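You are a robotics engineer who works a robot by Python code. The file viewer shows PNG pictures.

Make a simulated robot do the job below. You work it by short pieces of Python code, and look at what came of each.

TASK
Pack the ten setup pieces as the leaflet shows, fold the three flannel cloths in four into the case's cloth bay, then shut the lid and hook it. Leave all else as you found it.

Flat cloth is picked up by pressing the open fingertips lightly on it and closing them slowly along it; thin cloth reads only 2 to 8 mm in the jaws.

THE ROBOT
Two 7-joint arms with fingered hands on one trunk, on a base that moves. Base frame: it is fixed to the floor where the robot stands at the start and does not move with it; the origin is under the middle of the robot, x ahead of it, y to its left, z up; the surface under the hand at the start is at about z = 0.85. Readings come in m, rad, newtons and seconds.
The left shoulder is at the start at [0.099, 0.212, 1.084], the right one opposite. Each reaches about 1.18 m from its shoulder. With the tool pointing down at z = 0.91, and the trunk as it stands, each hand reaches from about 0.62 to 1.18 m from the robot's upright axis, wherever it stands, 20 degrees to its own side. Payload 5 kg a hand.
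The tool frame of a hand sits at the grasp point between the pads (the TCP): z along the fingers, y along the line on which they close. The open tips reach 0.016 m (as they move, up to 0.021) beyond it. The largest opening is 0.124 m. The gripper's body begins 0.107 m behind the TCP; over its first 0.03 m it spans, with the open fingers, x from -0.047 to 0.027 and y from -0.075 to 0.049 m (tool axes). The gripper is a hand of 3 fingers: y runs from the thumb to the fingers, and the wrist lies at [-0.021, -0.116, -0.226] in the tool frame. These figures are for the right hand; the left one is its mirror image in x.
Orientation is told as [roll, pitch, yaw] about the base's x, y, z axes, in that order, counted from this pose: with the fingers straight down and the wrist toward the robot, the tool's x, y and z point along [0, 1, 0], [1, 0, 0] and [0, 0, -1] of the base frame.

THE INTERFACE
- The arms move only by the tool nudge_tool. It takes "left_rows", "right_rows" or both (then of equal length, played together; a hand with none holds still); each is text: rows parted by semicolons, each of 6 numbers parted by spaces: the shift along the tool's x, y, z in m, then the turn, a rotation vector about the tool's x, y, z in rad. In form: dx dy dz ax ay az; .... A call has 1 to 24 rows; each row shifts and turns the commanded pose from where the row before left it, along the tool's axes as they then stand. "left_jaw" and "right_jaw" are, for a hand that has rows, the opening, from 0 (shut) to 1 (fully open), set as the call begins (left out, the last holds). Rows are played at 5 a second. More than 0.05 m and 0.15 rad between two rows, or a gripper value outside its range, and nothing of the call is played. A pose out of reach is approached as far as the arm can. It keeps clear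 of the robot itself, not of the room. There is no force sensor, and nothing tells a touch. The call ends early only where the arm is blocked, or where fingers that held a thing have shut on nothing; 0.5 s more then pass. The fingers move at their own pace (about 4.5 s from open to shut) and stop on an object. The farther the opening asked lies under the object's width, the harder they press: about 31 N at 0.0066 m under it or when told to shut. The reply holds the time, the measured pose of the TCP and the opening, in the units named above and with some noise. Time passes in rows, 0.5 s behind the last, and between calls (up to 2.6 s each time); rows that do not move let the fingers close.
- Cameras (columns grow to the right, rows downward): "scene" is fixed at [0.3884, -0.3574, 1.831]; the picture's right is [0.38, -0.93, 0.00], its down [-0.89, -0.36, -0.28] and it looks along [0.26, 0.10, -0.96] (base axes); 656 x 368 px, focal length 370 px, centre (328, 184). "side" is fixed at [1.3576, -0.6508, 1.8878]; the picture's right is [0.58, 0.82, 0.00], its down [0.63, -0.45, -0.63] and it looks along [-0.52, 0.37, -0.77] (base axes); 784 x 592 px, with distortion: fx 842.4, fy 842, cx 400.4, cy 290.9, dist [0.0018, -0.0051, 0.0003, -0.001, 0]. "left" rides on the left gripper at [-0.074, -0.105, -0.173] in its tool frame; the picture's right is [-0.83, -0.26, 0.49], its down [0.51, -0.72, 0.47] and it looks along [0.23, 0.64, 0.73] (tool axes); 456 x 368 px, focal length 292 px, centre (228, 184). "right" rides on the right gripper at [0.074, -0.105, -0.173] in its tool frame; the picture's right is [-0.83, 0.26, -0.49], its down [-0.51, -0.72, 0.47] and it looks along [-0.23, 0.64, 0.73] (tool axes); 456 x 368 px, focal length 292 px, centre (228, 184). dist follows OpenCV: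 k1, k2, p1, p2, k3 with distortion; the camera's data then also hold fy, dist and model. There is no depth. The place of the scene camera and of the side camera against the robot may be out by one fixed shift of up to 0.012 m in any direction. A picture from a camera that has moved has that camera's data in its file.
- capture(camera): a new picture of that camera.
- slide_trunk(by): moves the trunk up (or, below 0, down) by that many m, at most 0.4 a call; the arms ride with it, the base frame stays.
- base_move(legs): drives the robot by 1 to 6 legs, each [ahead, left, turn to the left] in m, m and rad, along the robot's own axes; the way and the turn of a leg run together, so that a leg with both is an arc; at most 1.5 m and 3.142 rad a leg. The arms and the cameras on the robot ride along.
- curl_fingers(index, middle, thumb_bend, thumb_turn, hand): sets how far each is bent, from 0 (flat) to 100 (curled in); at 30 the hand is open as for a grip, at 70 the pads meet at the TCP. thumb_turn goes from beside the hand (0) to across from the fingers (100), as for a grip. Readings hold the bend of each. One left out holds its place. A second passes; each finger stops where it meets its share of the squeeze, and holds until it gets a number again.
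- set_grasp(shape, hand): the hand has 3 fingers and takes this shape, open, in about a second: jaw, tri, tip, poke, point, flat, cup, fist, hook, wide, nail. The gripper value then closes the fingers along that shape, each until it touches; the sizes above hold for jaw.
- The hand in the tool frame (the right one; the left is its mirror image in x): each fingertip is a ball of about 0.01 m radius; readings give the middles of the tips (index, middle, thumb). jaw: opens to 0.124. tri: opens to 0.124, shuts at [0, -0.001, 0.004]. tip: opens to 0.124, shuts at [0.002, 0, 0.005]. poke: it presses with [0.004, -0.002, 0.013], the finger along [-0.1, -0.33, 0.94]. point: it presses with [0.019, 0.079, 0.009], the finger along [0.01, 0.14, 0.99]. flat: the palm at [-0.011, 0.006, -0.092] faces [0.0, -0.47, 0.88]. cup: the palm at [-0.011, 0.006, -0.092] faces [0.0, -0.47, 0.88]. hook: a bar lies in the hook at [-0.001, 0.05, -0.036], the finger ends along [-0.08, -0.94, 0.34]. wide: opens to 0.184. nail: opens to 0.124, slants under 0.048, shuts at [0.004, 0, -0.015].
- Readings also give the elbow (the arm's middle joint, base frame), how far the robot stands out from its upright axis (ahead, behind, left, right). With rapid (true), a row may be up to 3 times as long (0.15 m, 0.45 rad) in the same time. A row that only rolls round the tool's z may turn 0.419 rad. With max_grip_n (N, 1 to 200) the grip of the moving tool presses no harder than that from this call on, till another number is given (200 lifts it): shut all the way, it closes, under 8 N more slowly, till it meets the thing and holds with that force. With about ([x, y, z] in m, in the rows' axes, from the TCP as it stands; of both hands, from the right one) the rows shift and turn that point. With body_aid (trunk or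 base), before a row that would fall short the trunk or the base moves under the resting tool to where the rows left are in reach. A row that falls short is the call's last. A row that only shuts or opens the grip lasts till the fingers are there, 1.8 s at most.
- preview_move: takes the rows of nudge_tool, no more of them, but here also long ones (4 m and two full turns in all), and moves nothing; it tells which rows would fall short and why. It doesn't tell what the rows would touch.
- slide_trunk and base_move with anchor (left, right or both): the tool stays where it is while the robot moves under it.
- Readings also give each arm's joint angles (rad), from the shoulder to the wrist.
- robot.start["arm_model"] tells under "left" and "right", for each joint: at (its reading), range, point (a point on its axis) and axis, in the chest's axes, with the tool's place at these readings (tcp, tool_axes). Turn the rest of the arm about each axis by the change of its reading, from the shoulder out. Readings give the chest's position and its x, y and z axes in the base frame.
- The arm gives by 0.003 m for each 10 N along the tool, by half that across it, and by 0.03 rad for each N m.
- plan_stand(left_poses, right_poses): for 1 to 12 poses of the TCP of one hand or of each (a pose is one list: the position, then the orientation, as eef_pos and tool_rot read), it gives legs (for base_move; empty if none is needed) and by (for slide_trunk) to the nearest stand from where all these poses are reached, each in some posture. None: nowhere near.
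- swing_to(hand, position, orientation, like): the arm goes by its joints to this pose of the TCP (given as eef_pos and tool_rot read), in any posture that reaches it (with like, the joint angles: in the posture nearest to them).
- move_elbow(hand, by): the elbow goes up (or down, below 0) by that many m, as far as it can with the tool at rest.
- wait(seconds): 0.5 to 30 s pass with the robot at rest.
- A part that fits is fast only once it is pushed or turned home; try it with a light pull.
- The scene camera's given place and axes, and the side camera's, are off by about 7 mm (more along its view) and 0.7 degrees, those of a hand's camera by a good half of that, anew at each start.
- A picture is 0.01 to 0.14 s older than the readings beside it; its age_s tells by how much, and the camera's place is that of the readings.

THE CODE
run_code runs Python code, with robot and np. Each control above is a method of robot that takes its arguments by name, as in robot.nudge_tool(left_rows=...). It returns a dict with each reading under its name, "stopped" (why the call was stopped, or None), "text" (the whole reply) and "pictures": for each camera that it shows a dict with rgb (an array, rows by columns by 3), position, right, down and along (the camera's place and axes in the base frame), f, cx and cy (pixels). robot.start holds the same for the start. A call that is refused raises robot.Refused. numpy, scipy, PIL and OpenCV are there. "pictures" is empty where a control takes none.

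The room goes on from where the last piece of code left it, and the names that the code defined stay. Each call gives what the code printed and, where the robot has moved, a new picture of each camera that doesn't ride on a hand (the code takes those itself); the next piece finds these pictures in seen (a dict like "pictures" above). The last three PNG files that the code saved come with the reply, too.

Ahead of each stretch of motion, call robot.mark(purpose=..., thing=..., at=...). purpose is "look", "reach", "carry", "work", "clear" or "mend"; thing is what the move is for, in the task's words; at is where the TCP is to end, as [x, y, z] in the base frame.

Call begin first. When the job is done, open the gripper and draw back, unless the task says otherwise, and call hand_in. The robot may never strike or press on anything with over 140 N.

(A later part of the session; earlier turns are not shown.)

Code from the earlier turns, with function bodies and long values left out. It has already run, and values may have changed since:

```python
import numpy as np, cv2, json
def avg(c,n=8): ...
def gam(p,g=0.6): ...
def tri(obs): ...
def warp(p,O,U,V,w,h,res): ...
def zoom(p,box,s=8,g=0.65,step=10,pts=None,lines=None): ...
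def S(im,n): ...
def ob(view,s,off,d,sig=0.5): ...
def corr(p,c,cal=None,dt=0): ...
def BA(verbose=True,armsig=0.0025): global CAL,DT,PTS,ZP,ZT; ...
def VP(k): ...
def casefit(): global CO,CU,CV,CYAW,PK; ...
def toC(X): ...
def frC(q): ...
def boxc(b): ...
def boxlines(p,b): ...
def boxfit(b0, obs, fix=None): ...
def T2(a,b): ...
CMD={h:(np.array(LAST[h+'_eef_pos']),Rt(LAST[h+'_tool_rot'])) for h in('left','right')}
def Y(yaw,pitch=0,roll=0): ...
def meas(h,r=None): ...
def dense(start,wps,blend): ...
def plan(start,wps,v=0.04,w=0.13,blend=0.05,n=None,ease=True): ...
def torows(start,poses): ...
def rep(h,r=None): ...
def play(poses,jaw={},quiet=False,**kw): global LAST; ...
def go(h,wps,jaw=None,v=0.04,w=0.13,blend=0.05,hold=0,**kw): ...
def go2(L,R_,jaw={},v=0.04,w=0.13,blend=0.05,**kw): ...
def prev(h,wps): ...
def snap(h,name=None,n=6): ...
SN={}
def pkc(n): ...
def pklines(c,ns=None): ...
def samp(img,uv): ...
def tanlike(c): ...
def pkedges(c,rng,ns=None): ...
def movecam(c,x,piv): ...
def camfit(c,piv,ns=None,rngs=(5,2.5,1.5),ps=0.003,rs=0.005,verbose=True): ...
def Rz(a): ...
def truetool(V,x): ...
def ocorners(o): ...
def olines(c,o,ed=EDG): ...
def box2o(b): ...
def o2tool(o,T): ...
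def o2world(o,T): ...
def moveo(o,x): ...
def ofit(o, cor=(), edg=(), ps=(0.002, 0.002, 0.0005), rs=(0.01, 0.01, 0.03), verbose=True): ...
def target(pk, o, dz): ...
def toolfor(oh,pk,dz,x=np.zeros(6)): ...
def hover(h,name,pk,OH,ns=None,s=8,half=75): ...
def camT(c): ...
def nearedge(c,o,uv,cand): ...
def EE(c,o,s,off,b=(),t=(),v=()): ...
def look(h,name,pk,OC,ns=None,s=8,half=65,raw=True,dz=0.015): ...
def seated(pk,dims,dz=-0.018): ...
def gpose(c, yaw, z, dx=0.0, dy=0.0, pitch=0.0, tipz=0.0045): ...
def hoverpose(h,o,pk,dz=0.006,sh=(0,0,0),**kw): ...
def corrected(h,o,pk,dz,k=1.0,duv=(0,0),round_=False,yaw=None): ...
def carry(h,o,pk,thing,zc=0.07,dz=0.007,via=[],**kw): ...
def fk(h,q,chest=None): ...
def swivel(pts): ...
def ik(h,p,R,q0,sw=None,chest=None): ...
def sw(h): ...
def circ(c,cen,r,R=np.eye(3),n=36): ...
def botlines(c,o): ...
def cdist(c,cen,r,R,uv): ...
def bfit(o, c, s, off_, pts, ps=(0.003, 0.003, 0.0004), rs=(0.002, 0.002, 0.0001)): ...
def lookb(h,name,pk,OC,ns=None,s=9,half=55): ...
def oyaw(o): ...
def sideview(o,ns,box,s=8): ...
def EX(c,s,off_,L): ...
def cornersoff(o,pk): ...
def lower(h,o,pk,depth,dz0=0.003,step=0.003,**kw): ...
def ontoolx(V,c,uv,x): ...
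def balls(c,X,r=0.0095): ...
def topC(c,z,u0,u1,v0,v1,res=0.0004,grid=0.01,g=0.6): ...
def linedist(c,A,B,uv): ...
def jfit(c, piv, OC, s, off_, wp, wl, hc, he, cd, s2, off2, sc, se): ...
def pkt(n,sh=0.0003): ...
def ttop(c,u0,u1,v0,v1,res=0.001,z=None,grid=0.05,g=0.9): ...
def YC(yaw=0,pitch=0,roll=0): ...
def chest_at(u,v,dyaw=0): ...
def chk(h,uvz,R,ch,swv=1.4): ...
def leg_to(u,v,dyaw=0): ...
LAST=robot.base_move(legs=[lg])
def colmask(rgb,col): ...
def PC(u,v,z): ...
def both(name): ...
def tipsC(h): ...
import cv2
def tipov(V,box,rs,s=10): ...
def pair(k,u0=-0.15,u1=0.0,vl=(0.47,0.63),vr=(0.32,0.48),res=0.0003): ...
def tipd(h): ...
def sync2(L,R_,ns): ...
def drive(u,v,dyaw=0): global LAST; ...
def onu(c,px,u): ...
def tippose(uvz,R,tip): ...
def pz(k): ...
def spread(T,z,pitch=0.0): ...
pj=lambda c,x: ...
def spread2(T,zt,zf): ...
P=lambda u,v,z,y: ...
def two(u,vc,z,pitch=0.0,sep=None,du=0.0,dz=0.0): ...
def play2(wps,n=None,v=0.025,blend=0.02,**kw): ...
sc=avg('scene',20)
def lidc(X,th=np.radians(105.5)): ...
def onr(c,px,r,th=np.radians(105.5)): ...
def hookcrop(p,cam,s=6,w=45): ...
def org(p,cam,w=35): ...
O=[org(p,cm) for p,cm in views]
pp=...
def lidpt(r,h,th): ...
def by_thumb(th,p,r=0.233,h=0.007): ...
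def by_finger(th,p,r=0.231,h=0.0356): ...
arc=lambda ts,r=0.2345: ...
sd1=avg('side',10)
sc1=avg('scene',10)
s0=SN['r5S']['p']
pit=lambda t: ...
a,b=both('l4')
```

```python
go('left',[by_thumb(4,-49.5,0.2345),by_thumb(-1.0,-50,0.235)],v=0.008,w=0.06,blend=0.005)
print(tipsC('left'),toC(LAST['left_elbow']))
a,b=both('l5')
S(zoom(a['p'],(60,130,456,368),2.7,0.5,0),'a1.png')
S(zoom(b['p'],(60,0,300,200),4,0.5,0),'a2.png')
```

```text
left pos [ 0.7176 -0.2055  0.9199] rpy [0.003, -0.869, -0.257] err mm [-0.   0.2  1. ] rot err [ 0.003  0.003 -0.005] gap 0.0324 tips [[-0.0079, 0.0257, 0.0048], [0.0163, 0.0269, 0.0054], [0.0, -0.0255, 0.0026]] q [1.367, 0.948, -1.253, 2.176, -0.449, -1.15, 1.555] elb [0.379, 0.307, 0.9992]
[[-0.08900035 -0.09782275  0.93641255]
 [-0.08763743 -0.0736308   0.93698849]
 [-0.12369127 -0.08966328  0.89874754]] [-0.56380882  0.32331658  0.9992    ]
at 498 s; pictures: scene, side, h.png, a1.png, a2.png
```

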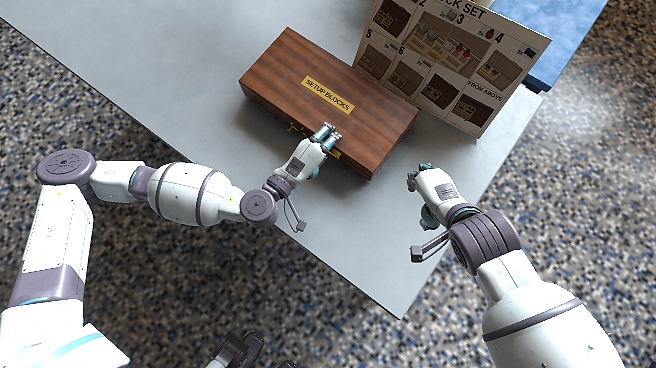

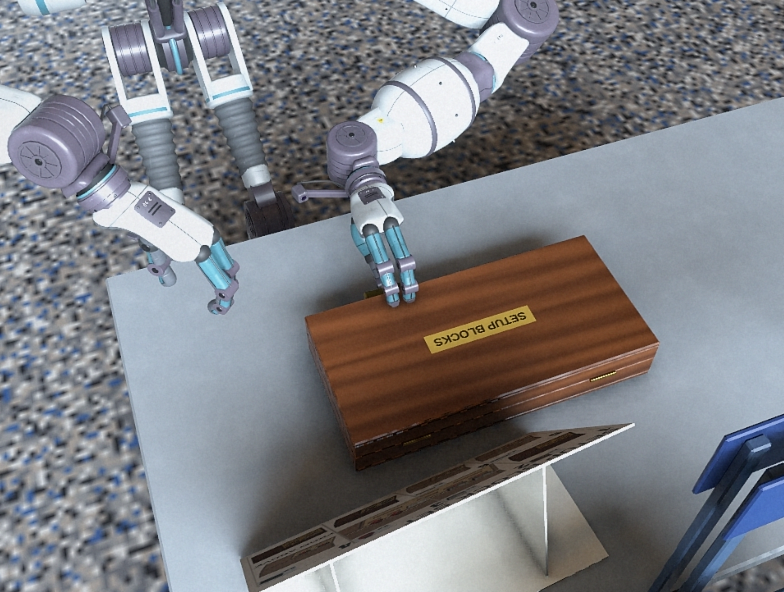

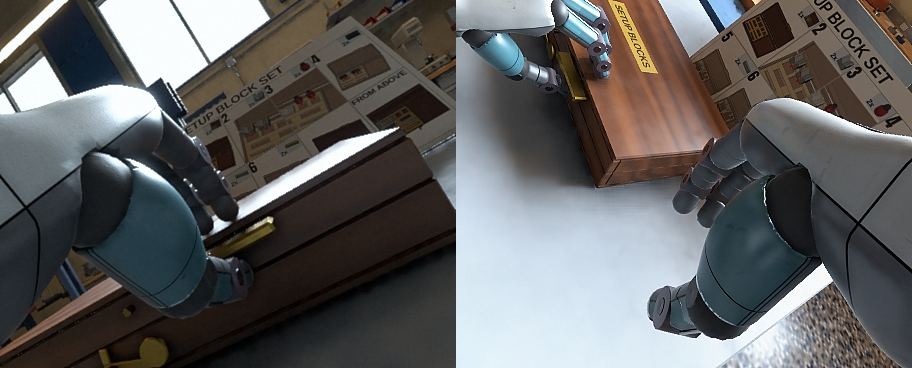

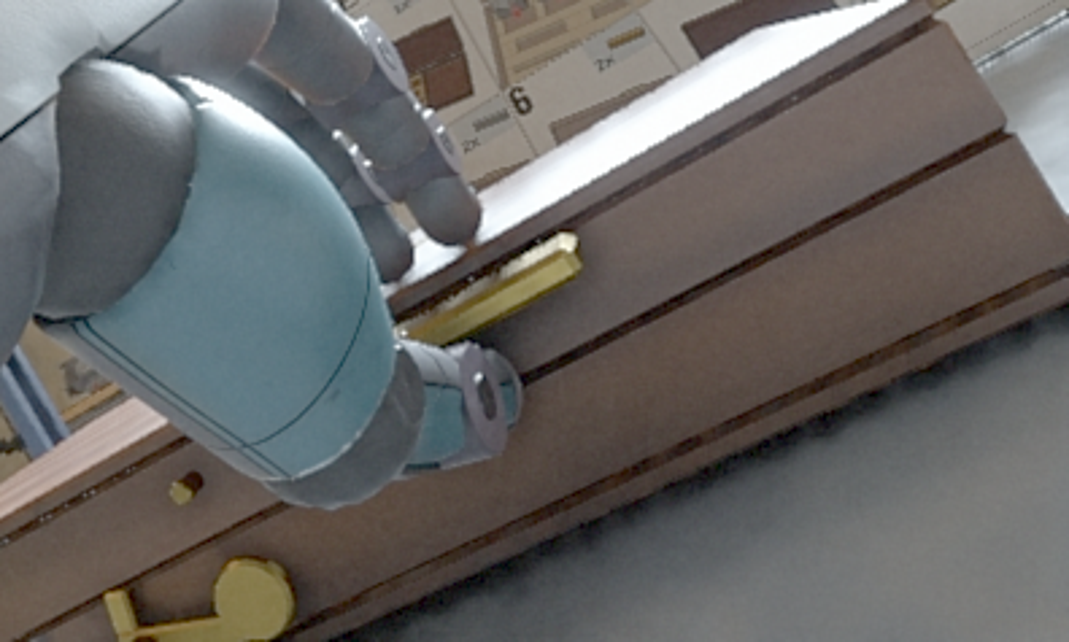

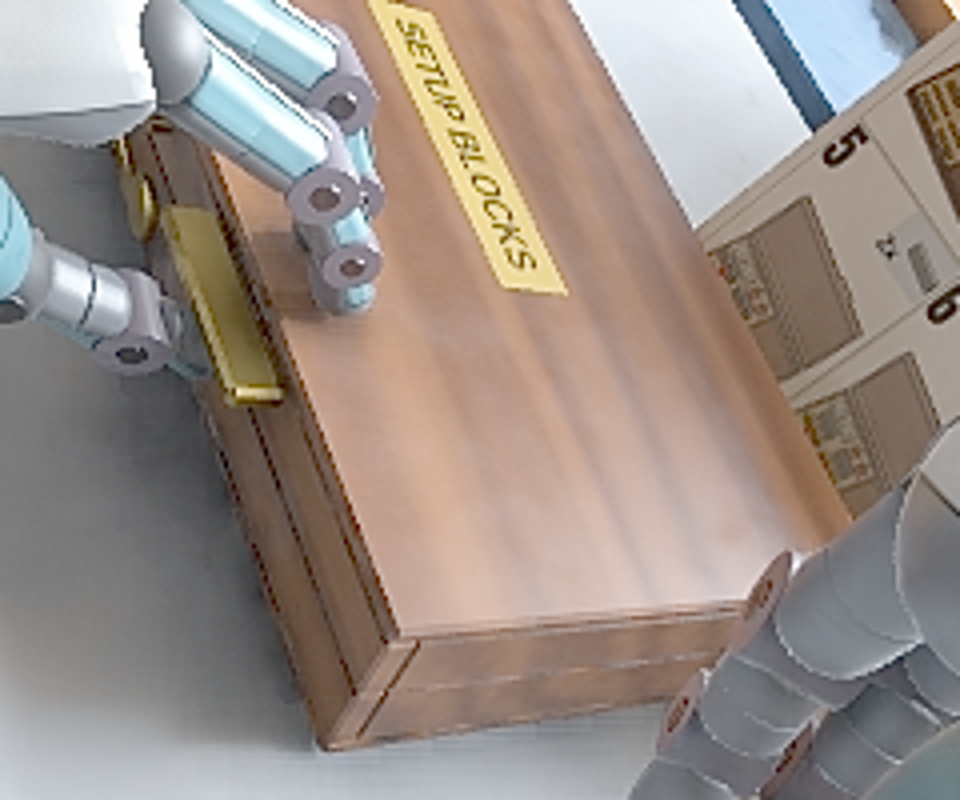

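```python
cL=corr(a['p'],'left')
print('pin',onu(cL,(127,313),-0.119).round(4),'disc',onu(cL,(154,351.5),-0.118).round(4),'beak',onu(cL,(102.6,350.4),-0.117).round(4))
Rh=YC(0,np.radians(-50)); TH=[0,-0.058,0.0033]
th=lambda u,v,z: tippose([u,v,z],Rh,TH)
robot.mark(purpose='reach',thing="case's hook",at=list(th(-0.129,0.052,0.861)[0]))
p,_=CMD['left']
Wp=[(p+frC([-0.022,0.004,0.002])-frC([0,0,0]),Rh),th(-0.168,0.02,0.872),th(-0.157,0.053,0.865)]
print(prev('left',Wp+[th(-0.129,0.052,0.861),th(-0.129,0.02,0.91)]))
go('left',Wp,jaw=0.094,v=0.02,blend=0.02)
print(tipsC('left'),toC(LAST['left_elbow']))
a,b=both('k0')
S(zoom(a['p'],(140,200,400,368),4,0.45,10),'a1.png')
```

```text
pin [-0.119   0.0021  0.9101] disc [-1.180e-01 -1.000e-04  8.751e-01] beak [-0.117   0.0407  0.8932]
every row is in reach
left fingertips at the last pose, as now bent (base frame): [[0.778, -0.115, 0.973], [0.784, -0.092, 0.973], [0.746, -0.099, 0.935]]
left pos [ 0.7405 -0.064   0.9116] rpy [-0.007, -0.874, -0.249] err mm [ 0.3 -0.1  0. ] rot err [-0.005 -0.    -0.005] gap 0.0939 tips [[-0.009, 0.0561, 0.0048], [0.0157, 0.0561, 0.0043], [0.0001, -0.0583, 0.004]] q [1.292, 1.236, -1.206, 2.157, -0.527, -0.904, 1.784] elb [0.303, 0.399, 1.068]
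[[-0.0823008   0.04397305  0.95158325]
 [-0.08255994  0.06867586  0.95179316]
 [-0.15628632  0.05305357  0.86432216]] [-0.66016059  0.39371782  1.068     ]
at 500 s; pictures: scene, side, h.png, a1.png
```

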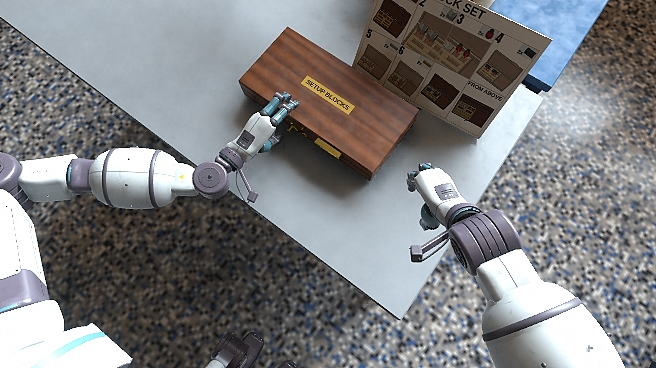

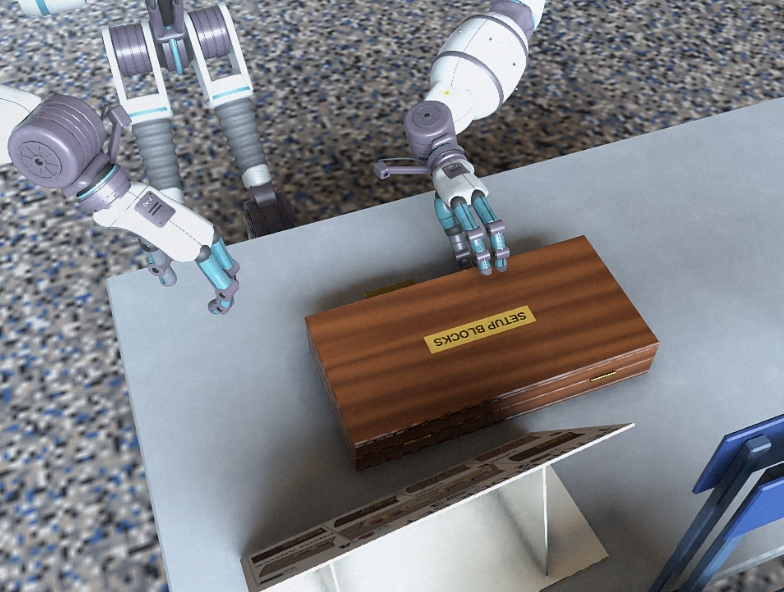

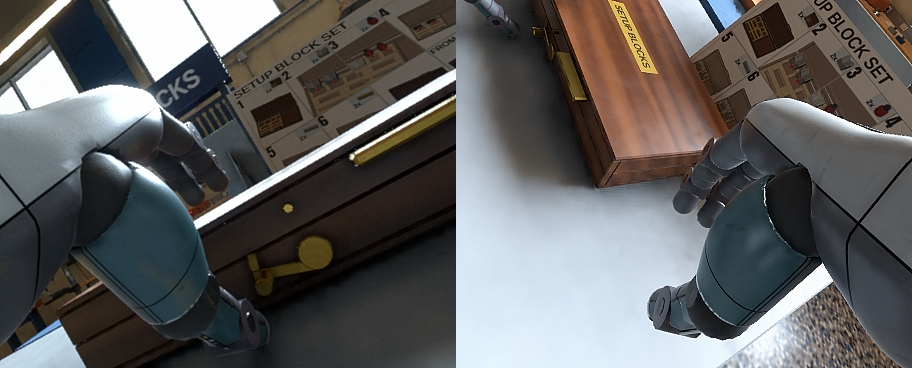

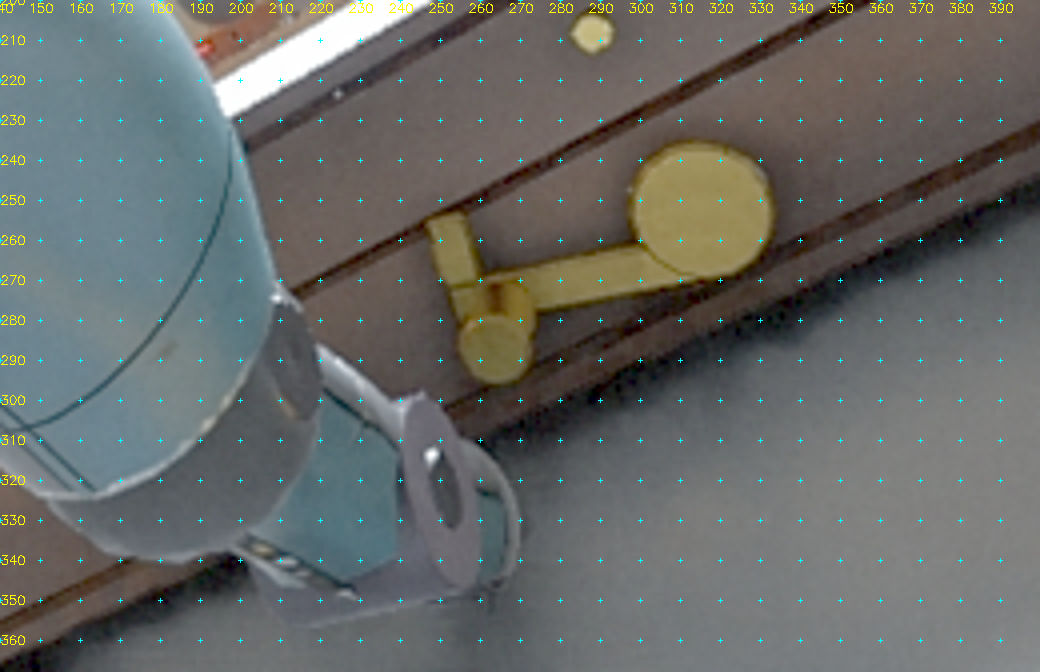

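```python
a=snap('left','k0bL',16); cL=corr(a['p'],'left')
def front(c,u,v0=-0.04,v1=0.08,z0=0.845,z1=0.935,res=0.00012,g=0.45):
    w=int((v1-v0)/res);h=int((z1-z0)/res); im=gam(warp(c,frC([u,v1,z1]),-CV,np.array([0,0,-1.]),w,h,res),g).copy()
    for z in np.arange(0.85,z1,0.01):
        i=int(round((z1-z)/res)); cv2.putText(im,'%d'%round(z*1e3),(2,i+4),0,0.42,(255,255,0),1)
        for v in np.arange(np.ceil(v0*100)/100,v1,0.01): cv2.drawMarker(im,(int(round((v1-v)/res)),i),(0,255,255),cv2.MARKER_CROSS,5,1)
    for v in np.arange(np.ceil(v0*100)/100,v1,0.01): cv2.putText(im,'%d'%round(v*1e3),(int(round((v1-v)/res))-10,12),0,0.42,(255,255,0),1)
    return im
S(front(cL,-0.1175),'a1.png')
for k,px,u in [('pin',(288,208.3),-0.119),('disc',(315.5,252.3),-0.118),('knob',(263.8,287.3),-0.135),('thumb',None,None)]:
    if px: print(k,onu(cL,px,u).round(4))
print('thumb proj',pj(cL,tipsC('left')[2]))
X,r=tri([(cL,(263.8,287.3))]+[(O[i][0],O[i][1]+np.array(q)/6) for i,q in pp['knob'].items()]); print(toC(X).round(4),np.round(r,1).tolist())
```

```text
pin [-0.119   0.0028  0.9096]
disc [-0.118   0.0024  0.8744]
knob [-0.135   0.0412  0.8747]
thumb proj [252.41627724 327.02422485]
[-0.1338  0.039   0.8751] [[2.8, -2.8], [0.7, 0.8], [0.5, 1.3], [-0.2, -0.4], [0.7, 0.2], [1.7, -1.5], [-1.4, 0.2]]
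at 500 s; pictures: a1.png
```

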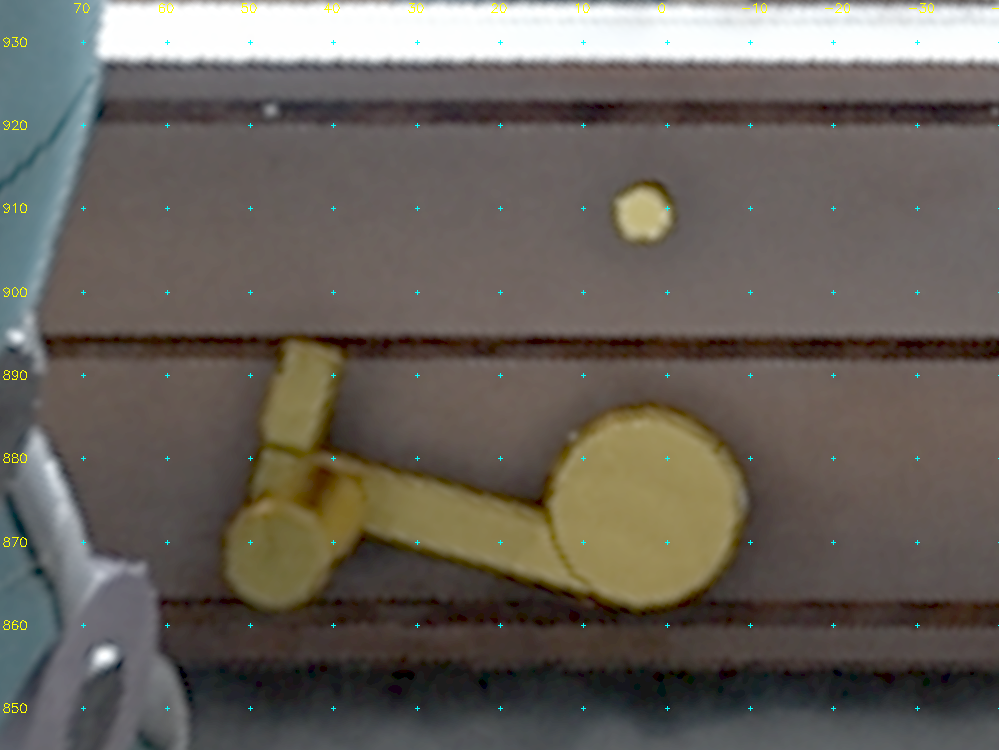

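```python
PV,PZ,RK=0.0024,0.8744,0.0388
def hk(psi,u=-0.1315,d=0.0170):
    p=np.radians(psi+1); be=np.radians(-53+0.36*psi)
    return th(u,PV+RK*np.cos(p)+d*np.cos(be),PZ+RK*np.sin(p)+d*np.sin(be))
go('left',[th(-0.147,0.0515,0.8622),th(-0.1315,0.0514,0.8622)],v=0.007,blend=0.004)
robot.mark(purpose='work',thing="case's hook",at=list(hk(75)[0]))
go('left',[hk(x) for x in (6,14,22,30,38,46,54)],v=0.006,blend=0.003)
print(tipsC('left'))
a,b=both('k1'); cL=corr(a['p'],'left')
S(front(cL,-0.1175),'a1.png')
```

```text
left pos [ 0.7644 -0.0714  0.9085] rpy [-0.005, -0.874, -0.249] err mm [-0.1  0.4 -0.3] rot err [-0.003 -0.001 -0.003] gap 0.0939 tips [[-0.009, 0.0561, 0.0048], [0.0157, 0.0561, 0.0043], [0.0001, -0.0583, 0.004]] q [1.306, 1.192, -1.192, 2.098, -0.508, -0.876, 1.763] elb [0.3158, 0.3882, 1.057]
left pos [ 0.7623 -0.0831  0.9432] rpy [-0.004, -0.874, -0.251] err mm [ 0.9  0.9 -0.1] rot err [-0.003 -0.001 -0.005] gap 0.0945 tips [[-0.009, 0.0561, 0.0048], [0.0157, 0.0561, 0.0043], [-0.0002, -0.0572, 0.0033]] q [1.368, 1.196, -1.196, 2.142, -0.417, -0.904, 1.693] elb [0.323, 0.3861, 1.0679]
[[-0.05645913  0.03077802  0.98316587]
 [-0.05672571  0.0554803   0.98342334]
 [-0.1302796   0.03970681  0.89721591]]
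at 504 s; pictures: scene, side, h.png, a1.png
```

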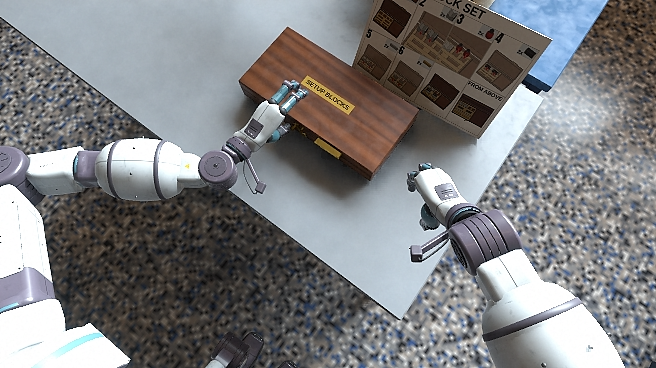

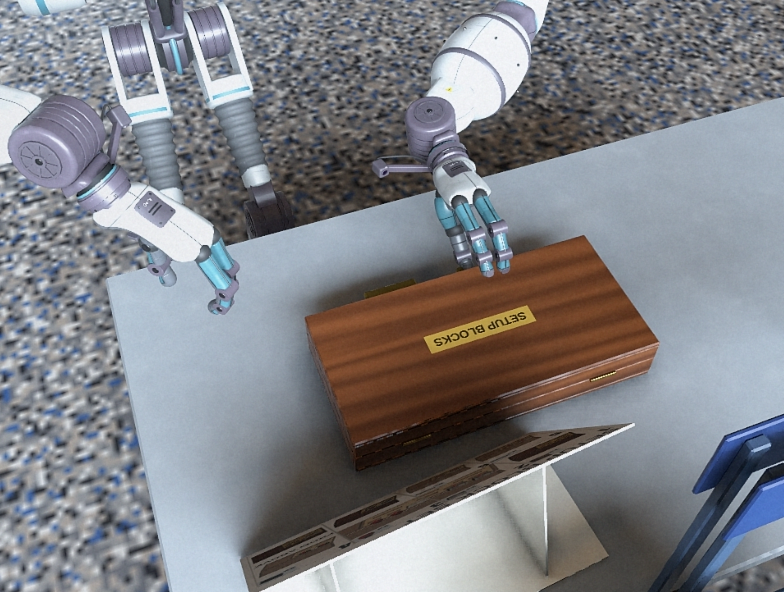

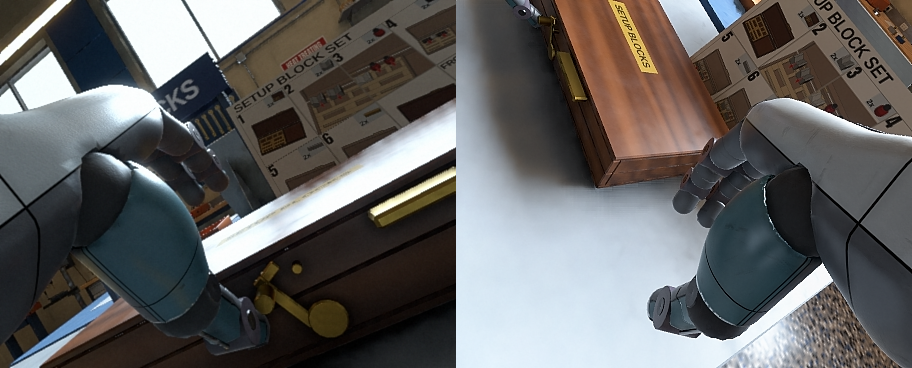

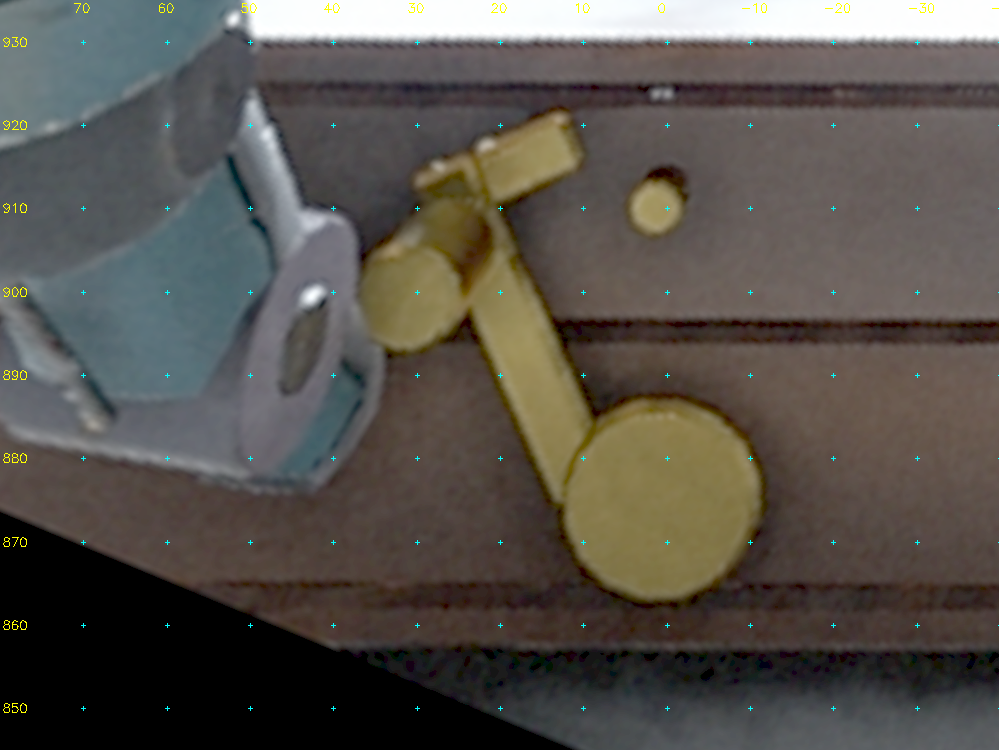

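```python
go('left',[hk(62),hk(70),th(-0.1315,0.0245,0.9050)],v=0.005,blend=0.003)
print(tipsC('left'))
a,b=both('k2'); cL=corr(a['p'],'left')
S(front(cL,-0.1175),'a1.png')
```

```text
left pos [ 0.7591 -0.0972  0.9512] rpy [-0.005, -0.874, -0.251] err mm [ 1.2  0.6 -0.4] rot err [-0.003 -0.    -0.005] gap 0.0906 tips [[-0.009, 0.0561, 0.0048], [0.0157, 0.0561, 0.0043], [-0.0003, -0.0578, 0.003]] q [1.379, 1.173, -1.19, 2.155, -0.393, -0.932, 1.658] elb [0.3299, 0.3799, 1.0629]
[[-0.05608778  0.01631966  0.99117166]
 [-0.05633541  0.0410223   0.99141328]
 [-0.13051716  0.02515242  0.90494875]]
at 505 s; pictures: scene, side, h.png, a1.png
```

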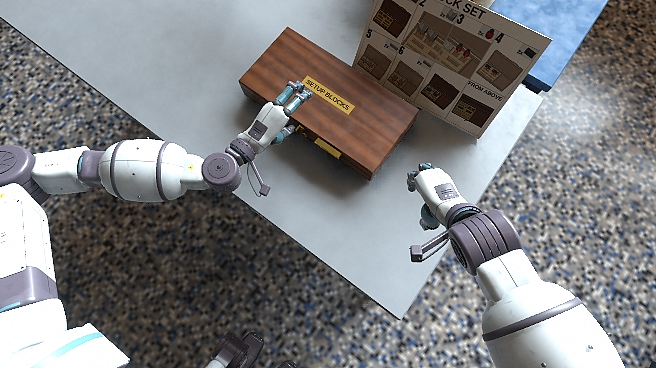

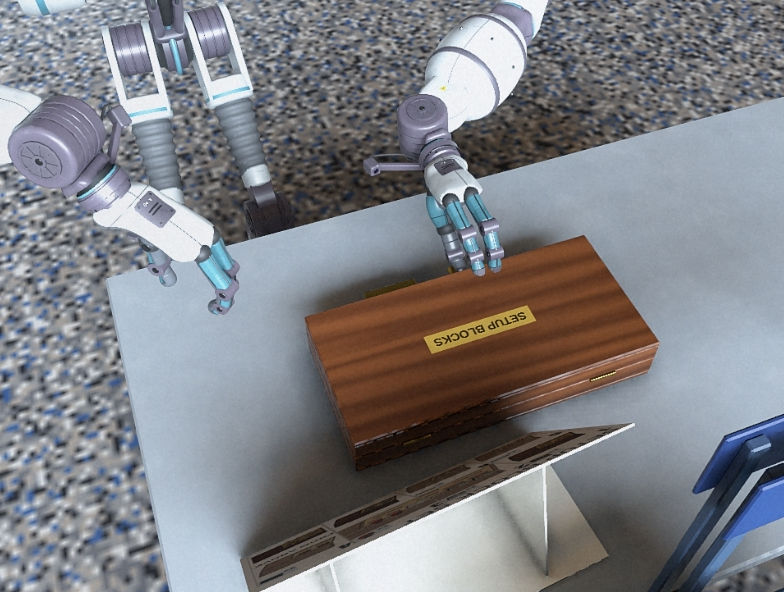

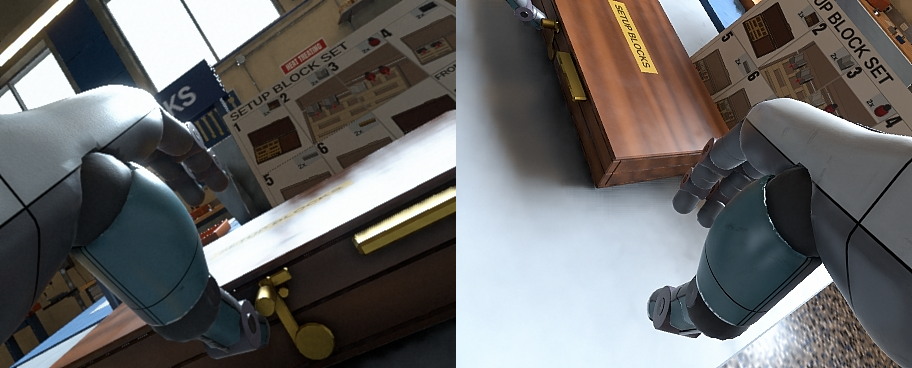

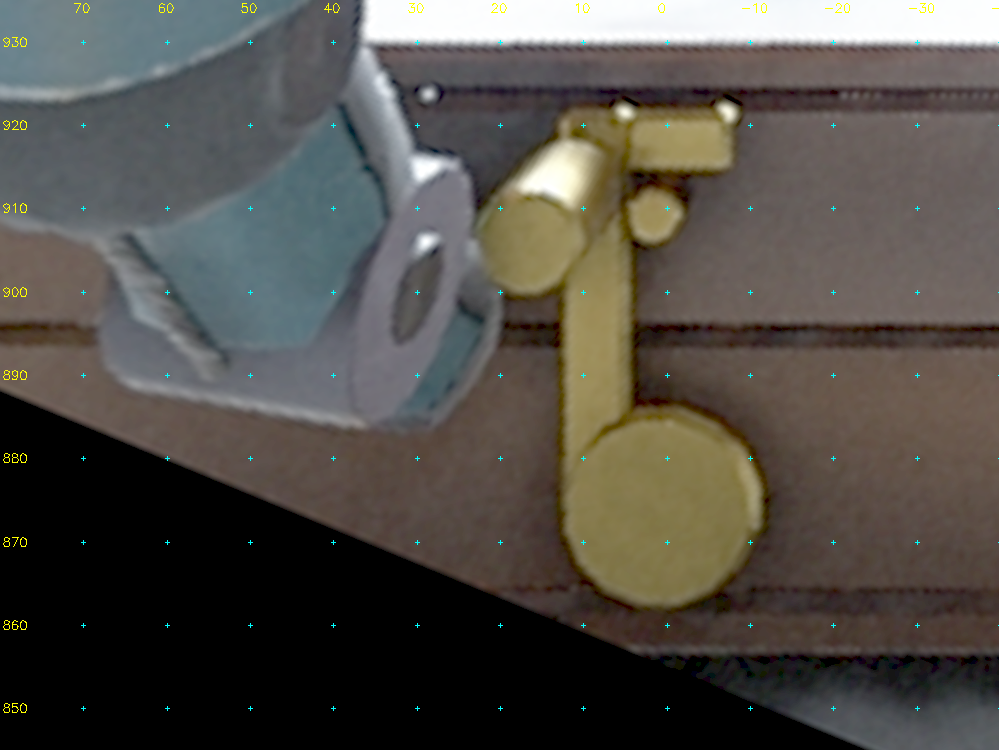

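```python
robot.mark(purpose='clear',thing="case's hook",at=list(PC(-0.21,0.06,1.01)))
go('left',[th(-0.135,0.033,0.904),th(-0.18,0.045,0.92),(PC(-0.21,0.06,1.01),YC(0,np.radians(-35)))],jaw=0.124,v=0.022,w=0.08,blend=0.015)
a=snap('left','k3L',12); b=snap('right','k3R',8); cL=corr(a['p'],'left')
S(np.hstack([a['p']['rgb'],b['p']['rgb']]),'h.png')
S(front(cL,-0.1175,res=0.00015),'a1.png')
```

```text
left pos [ 0.6571 -0.0354  1.0096] rpy [0.001, -0.609, -0.25] err mm [ 0.2  0.1 -0.4] rot err [ 0.001  0.002 -0.   ] gap 0.117 tips [[-0.0092, 0.0708, 0.003], [0.0165, 0.0709, 0.0049], [-0.0002, -0.0732, 0.0024]] q [1.494, 1.442, -1.131, 2.428, 0.18, -0.981, 1.412] elb [0.257, 0.4411, 1.1561]
at 520 s; pictures: scene, side, h.png, a1.png
```

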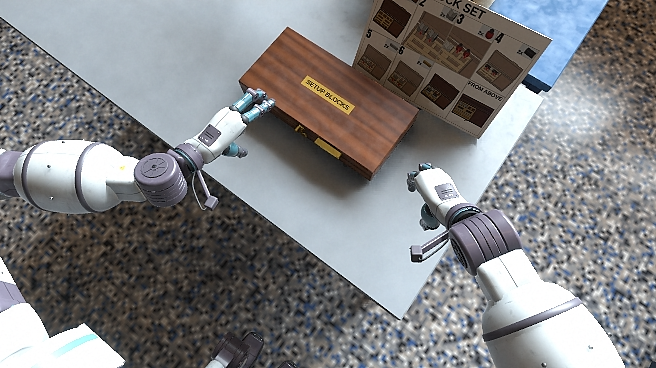

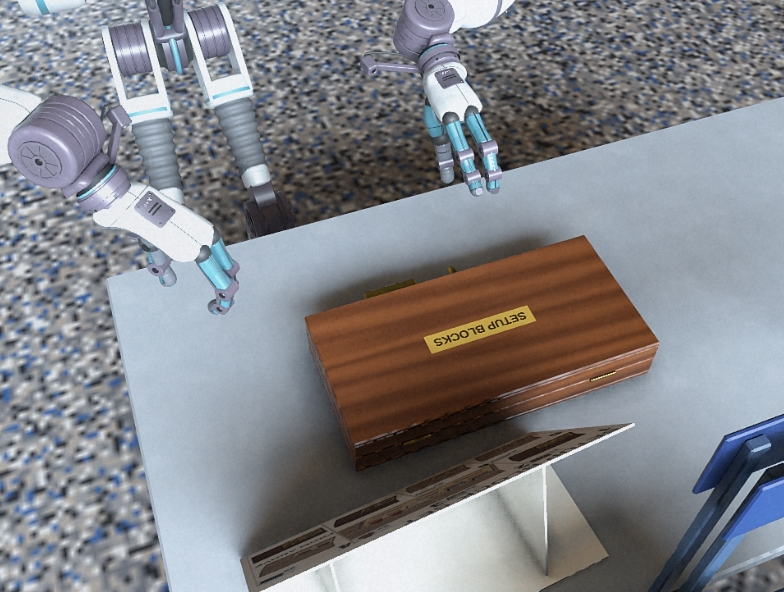

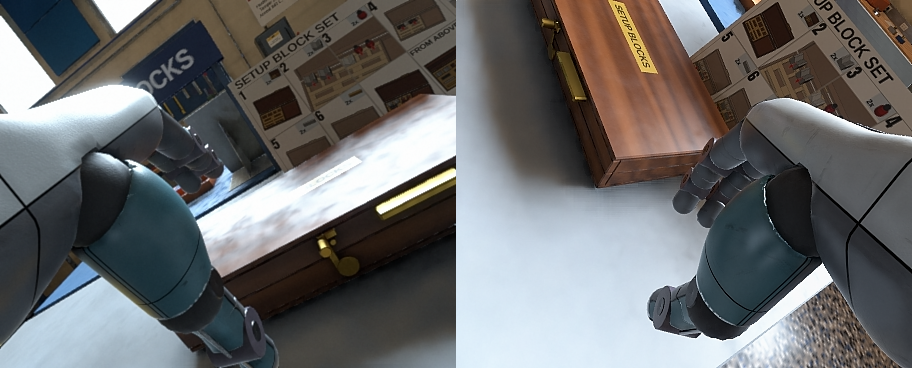

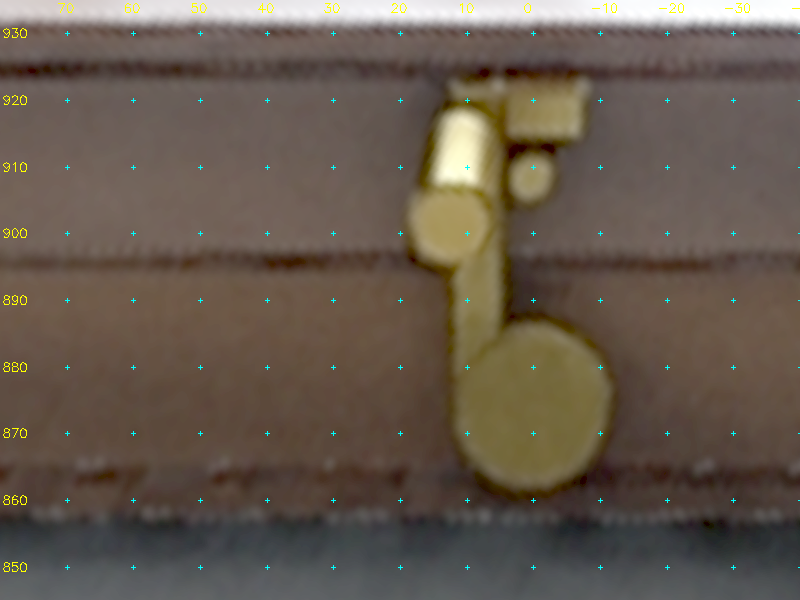

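Request:
hand_in()

```text
Handed in.
```

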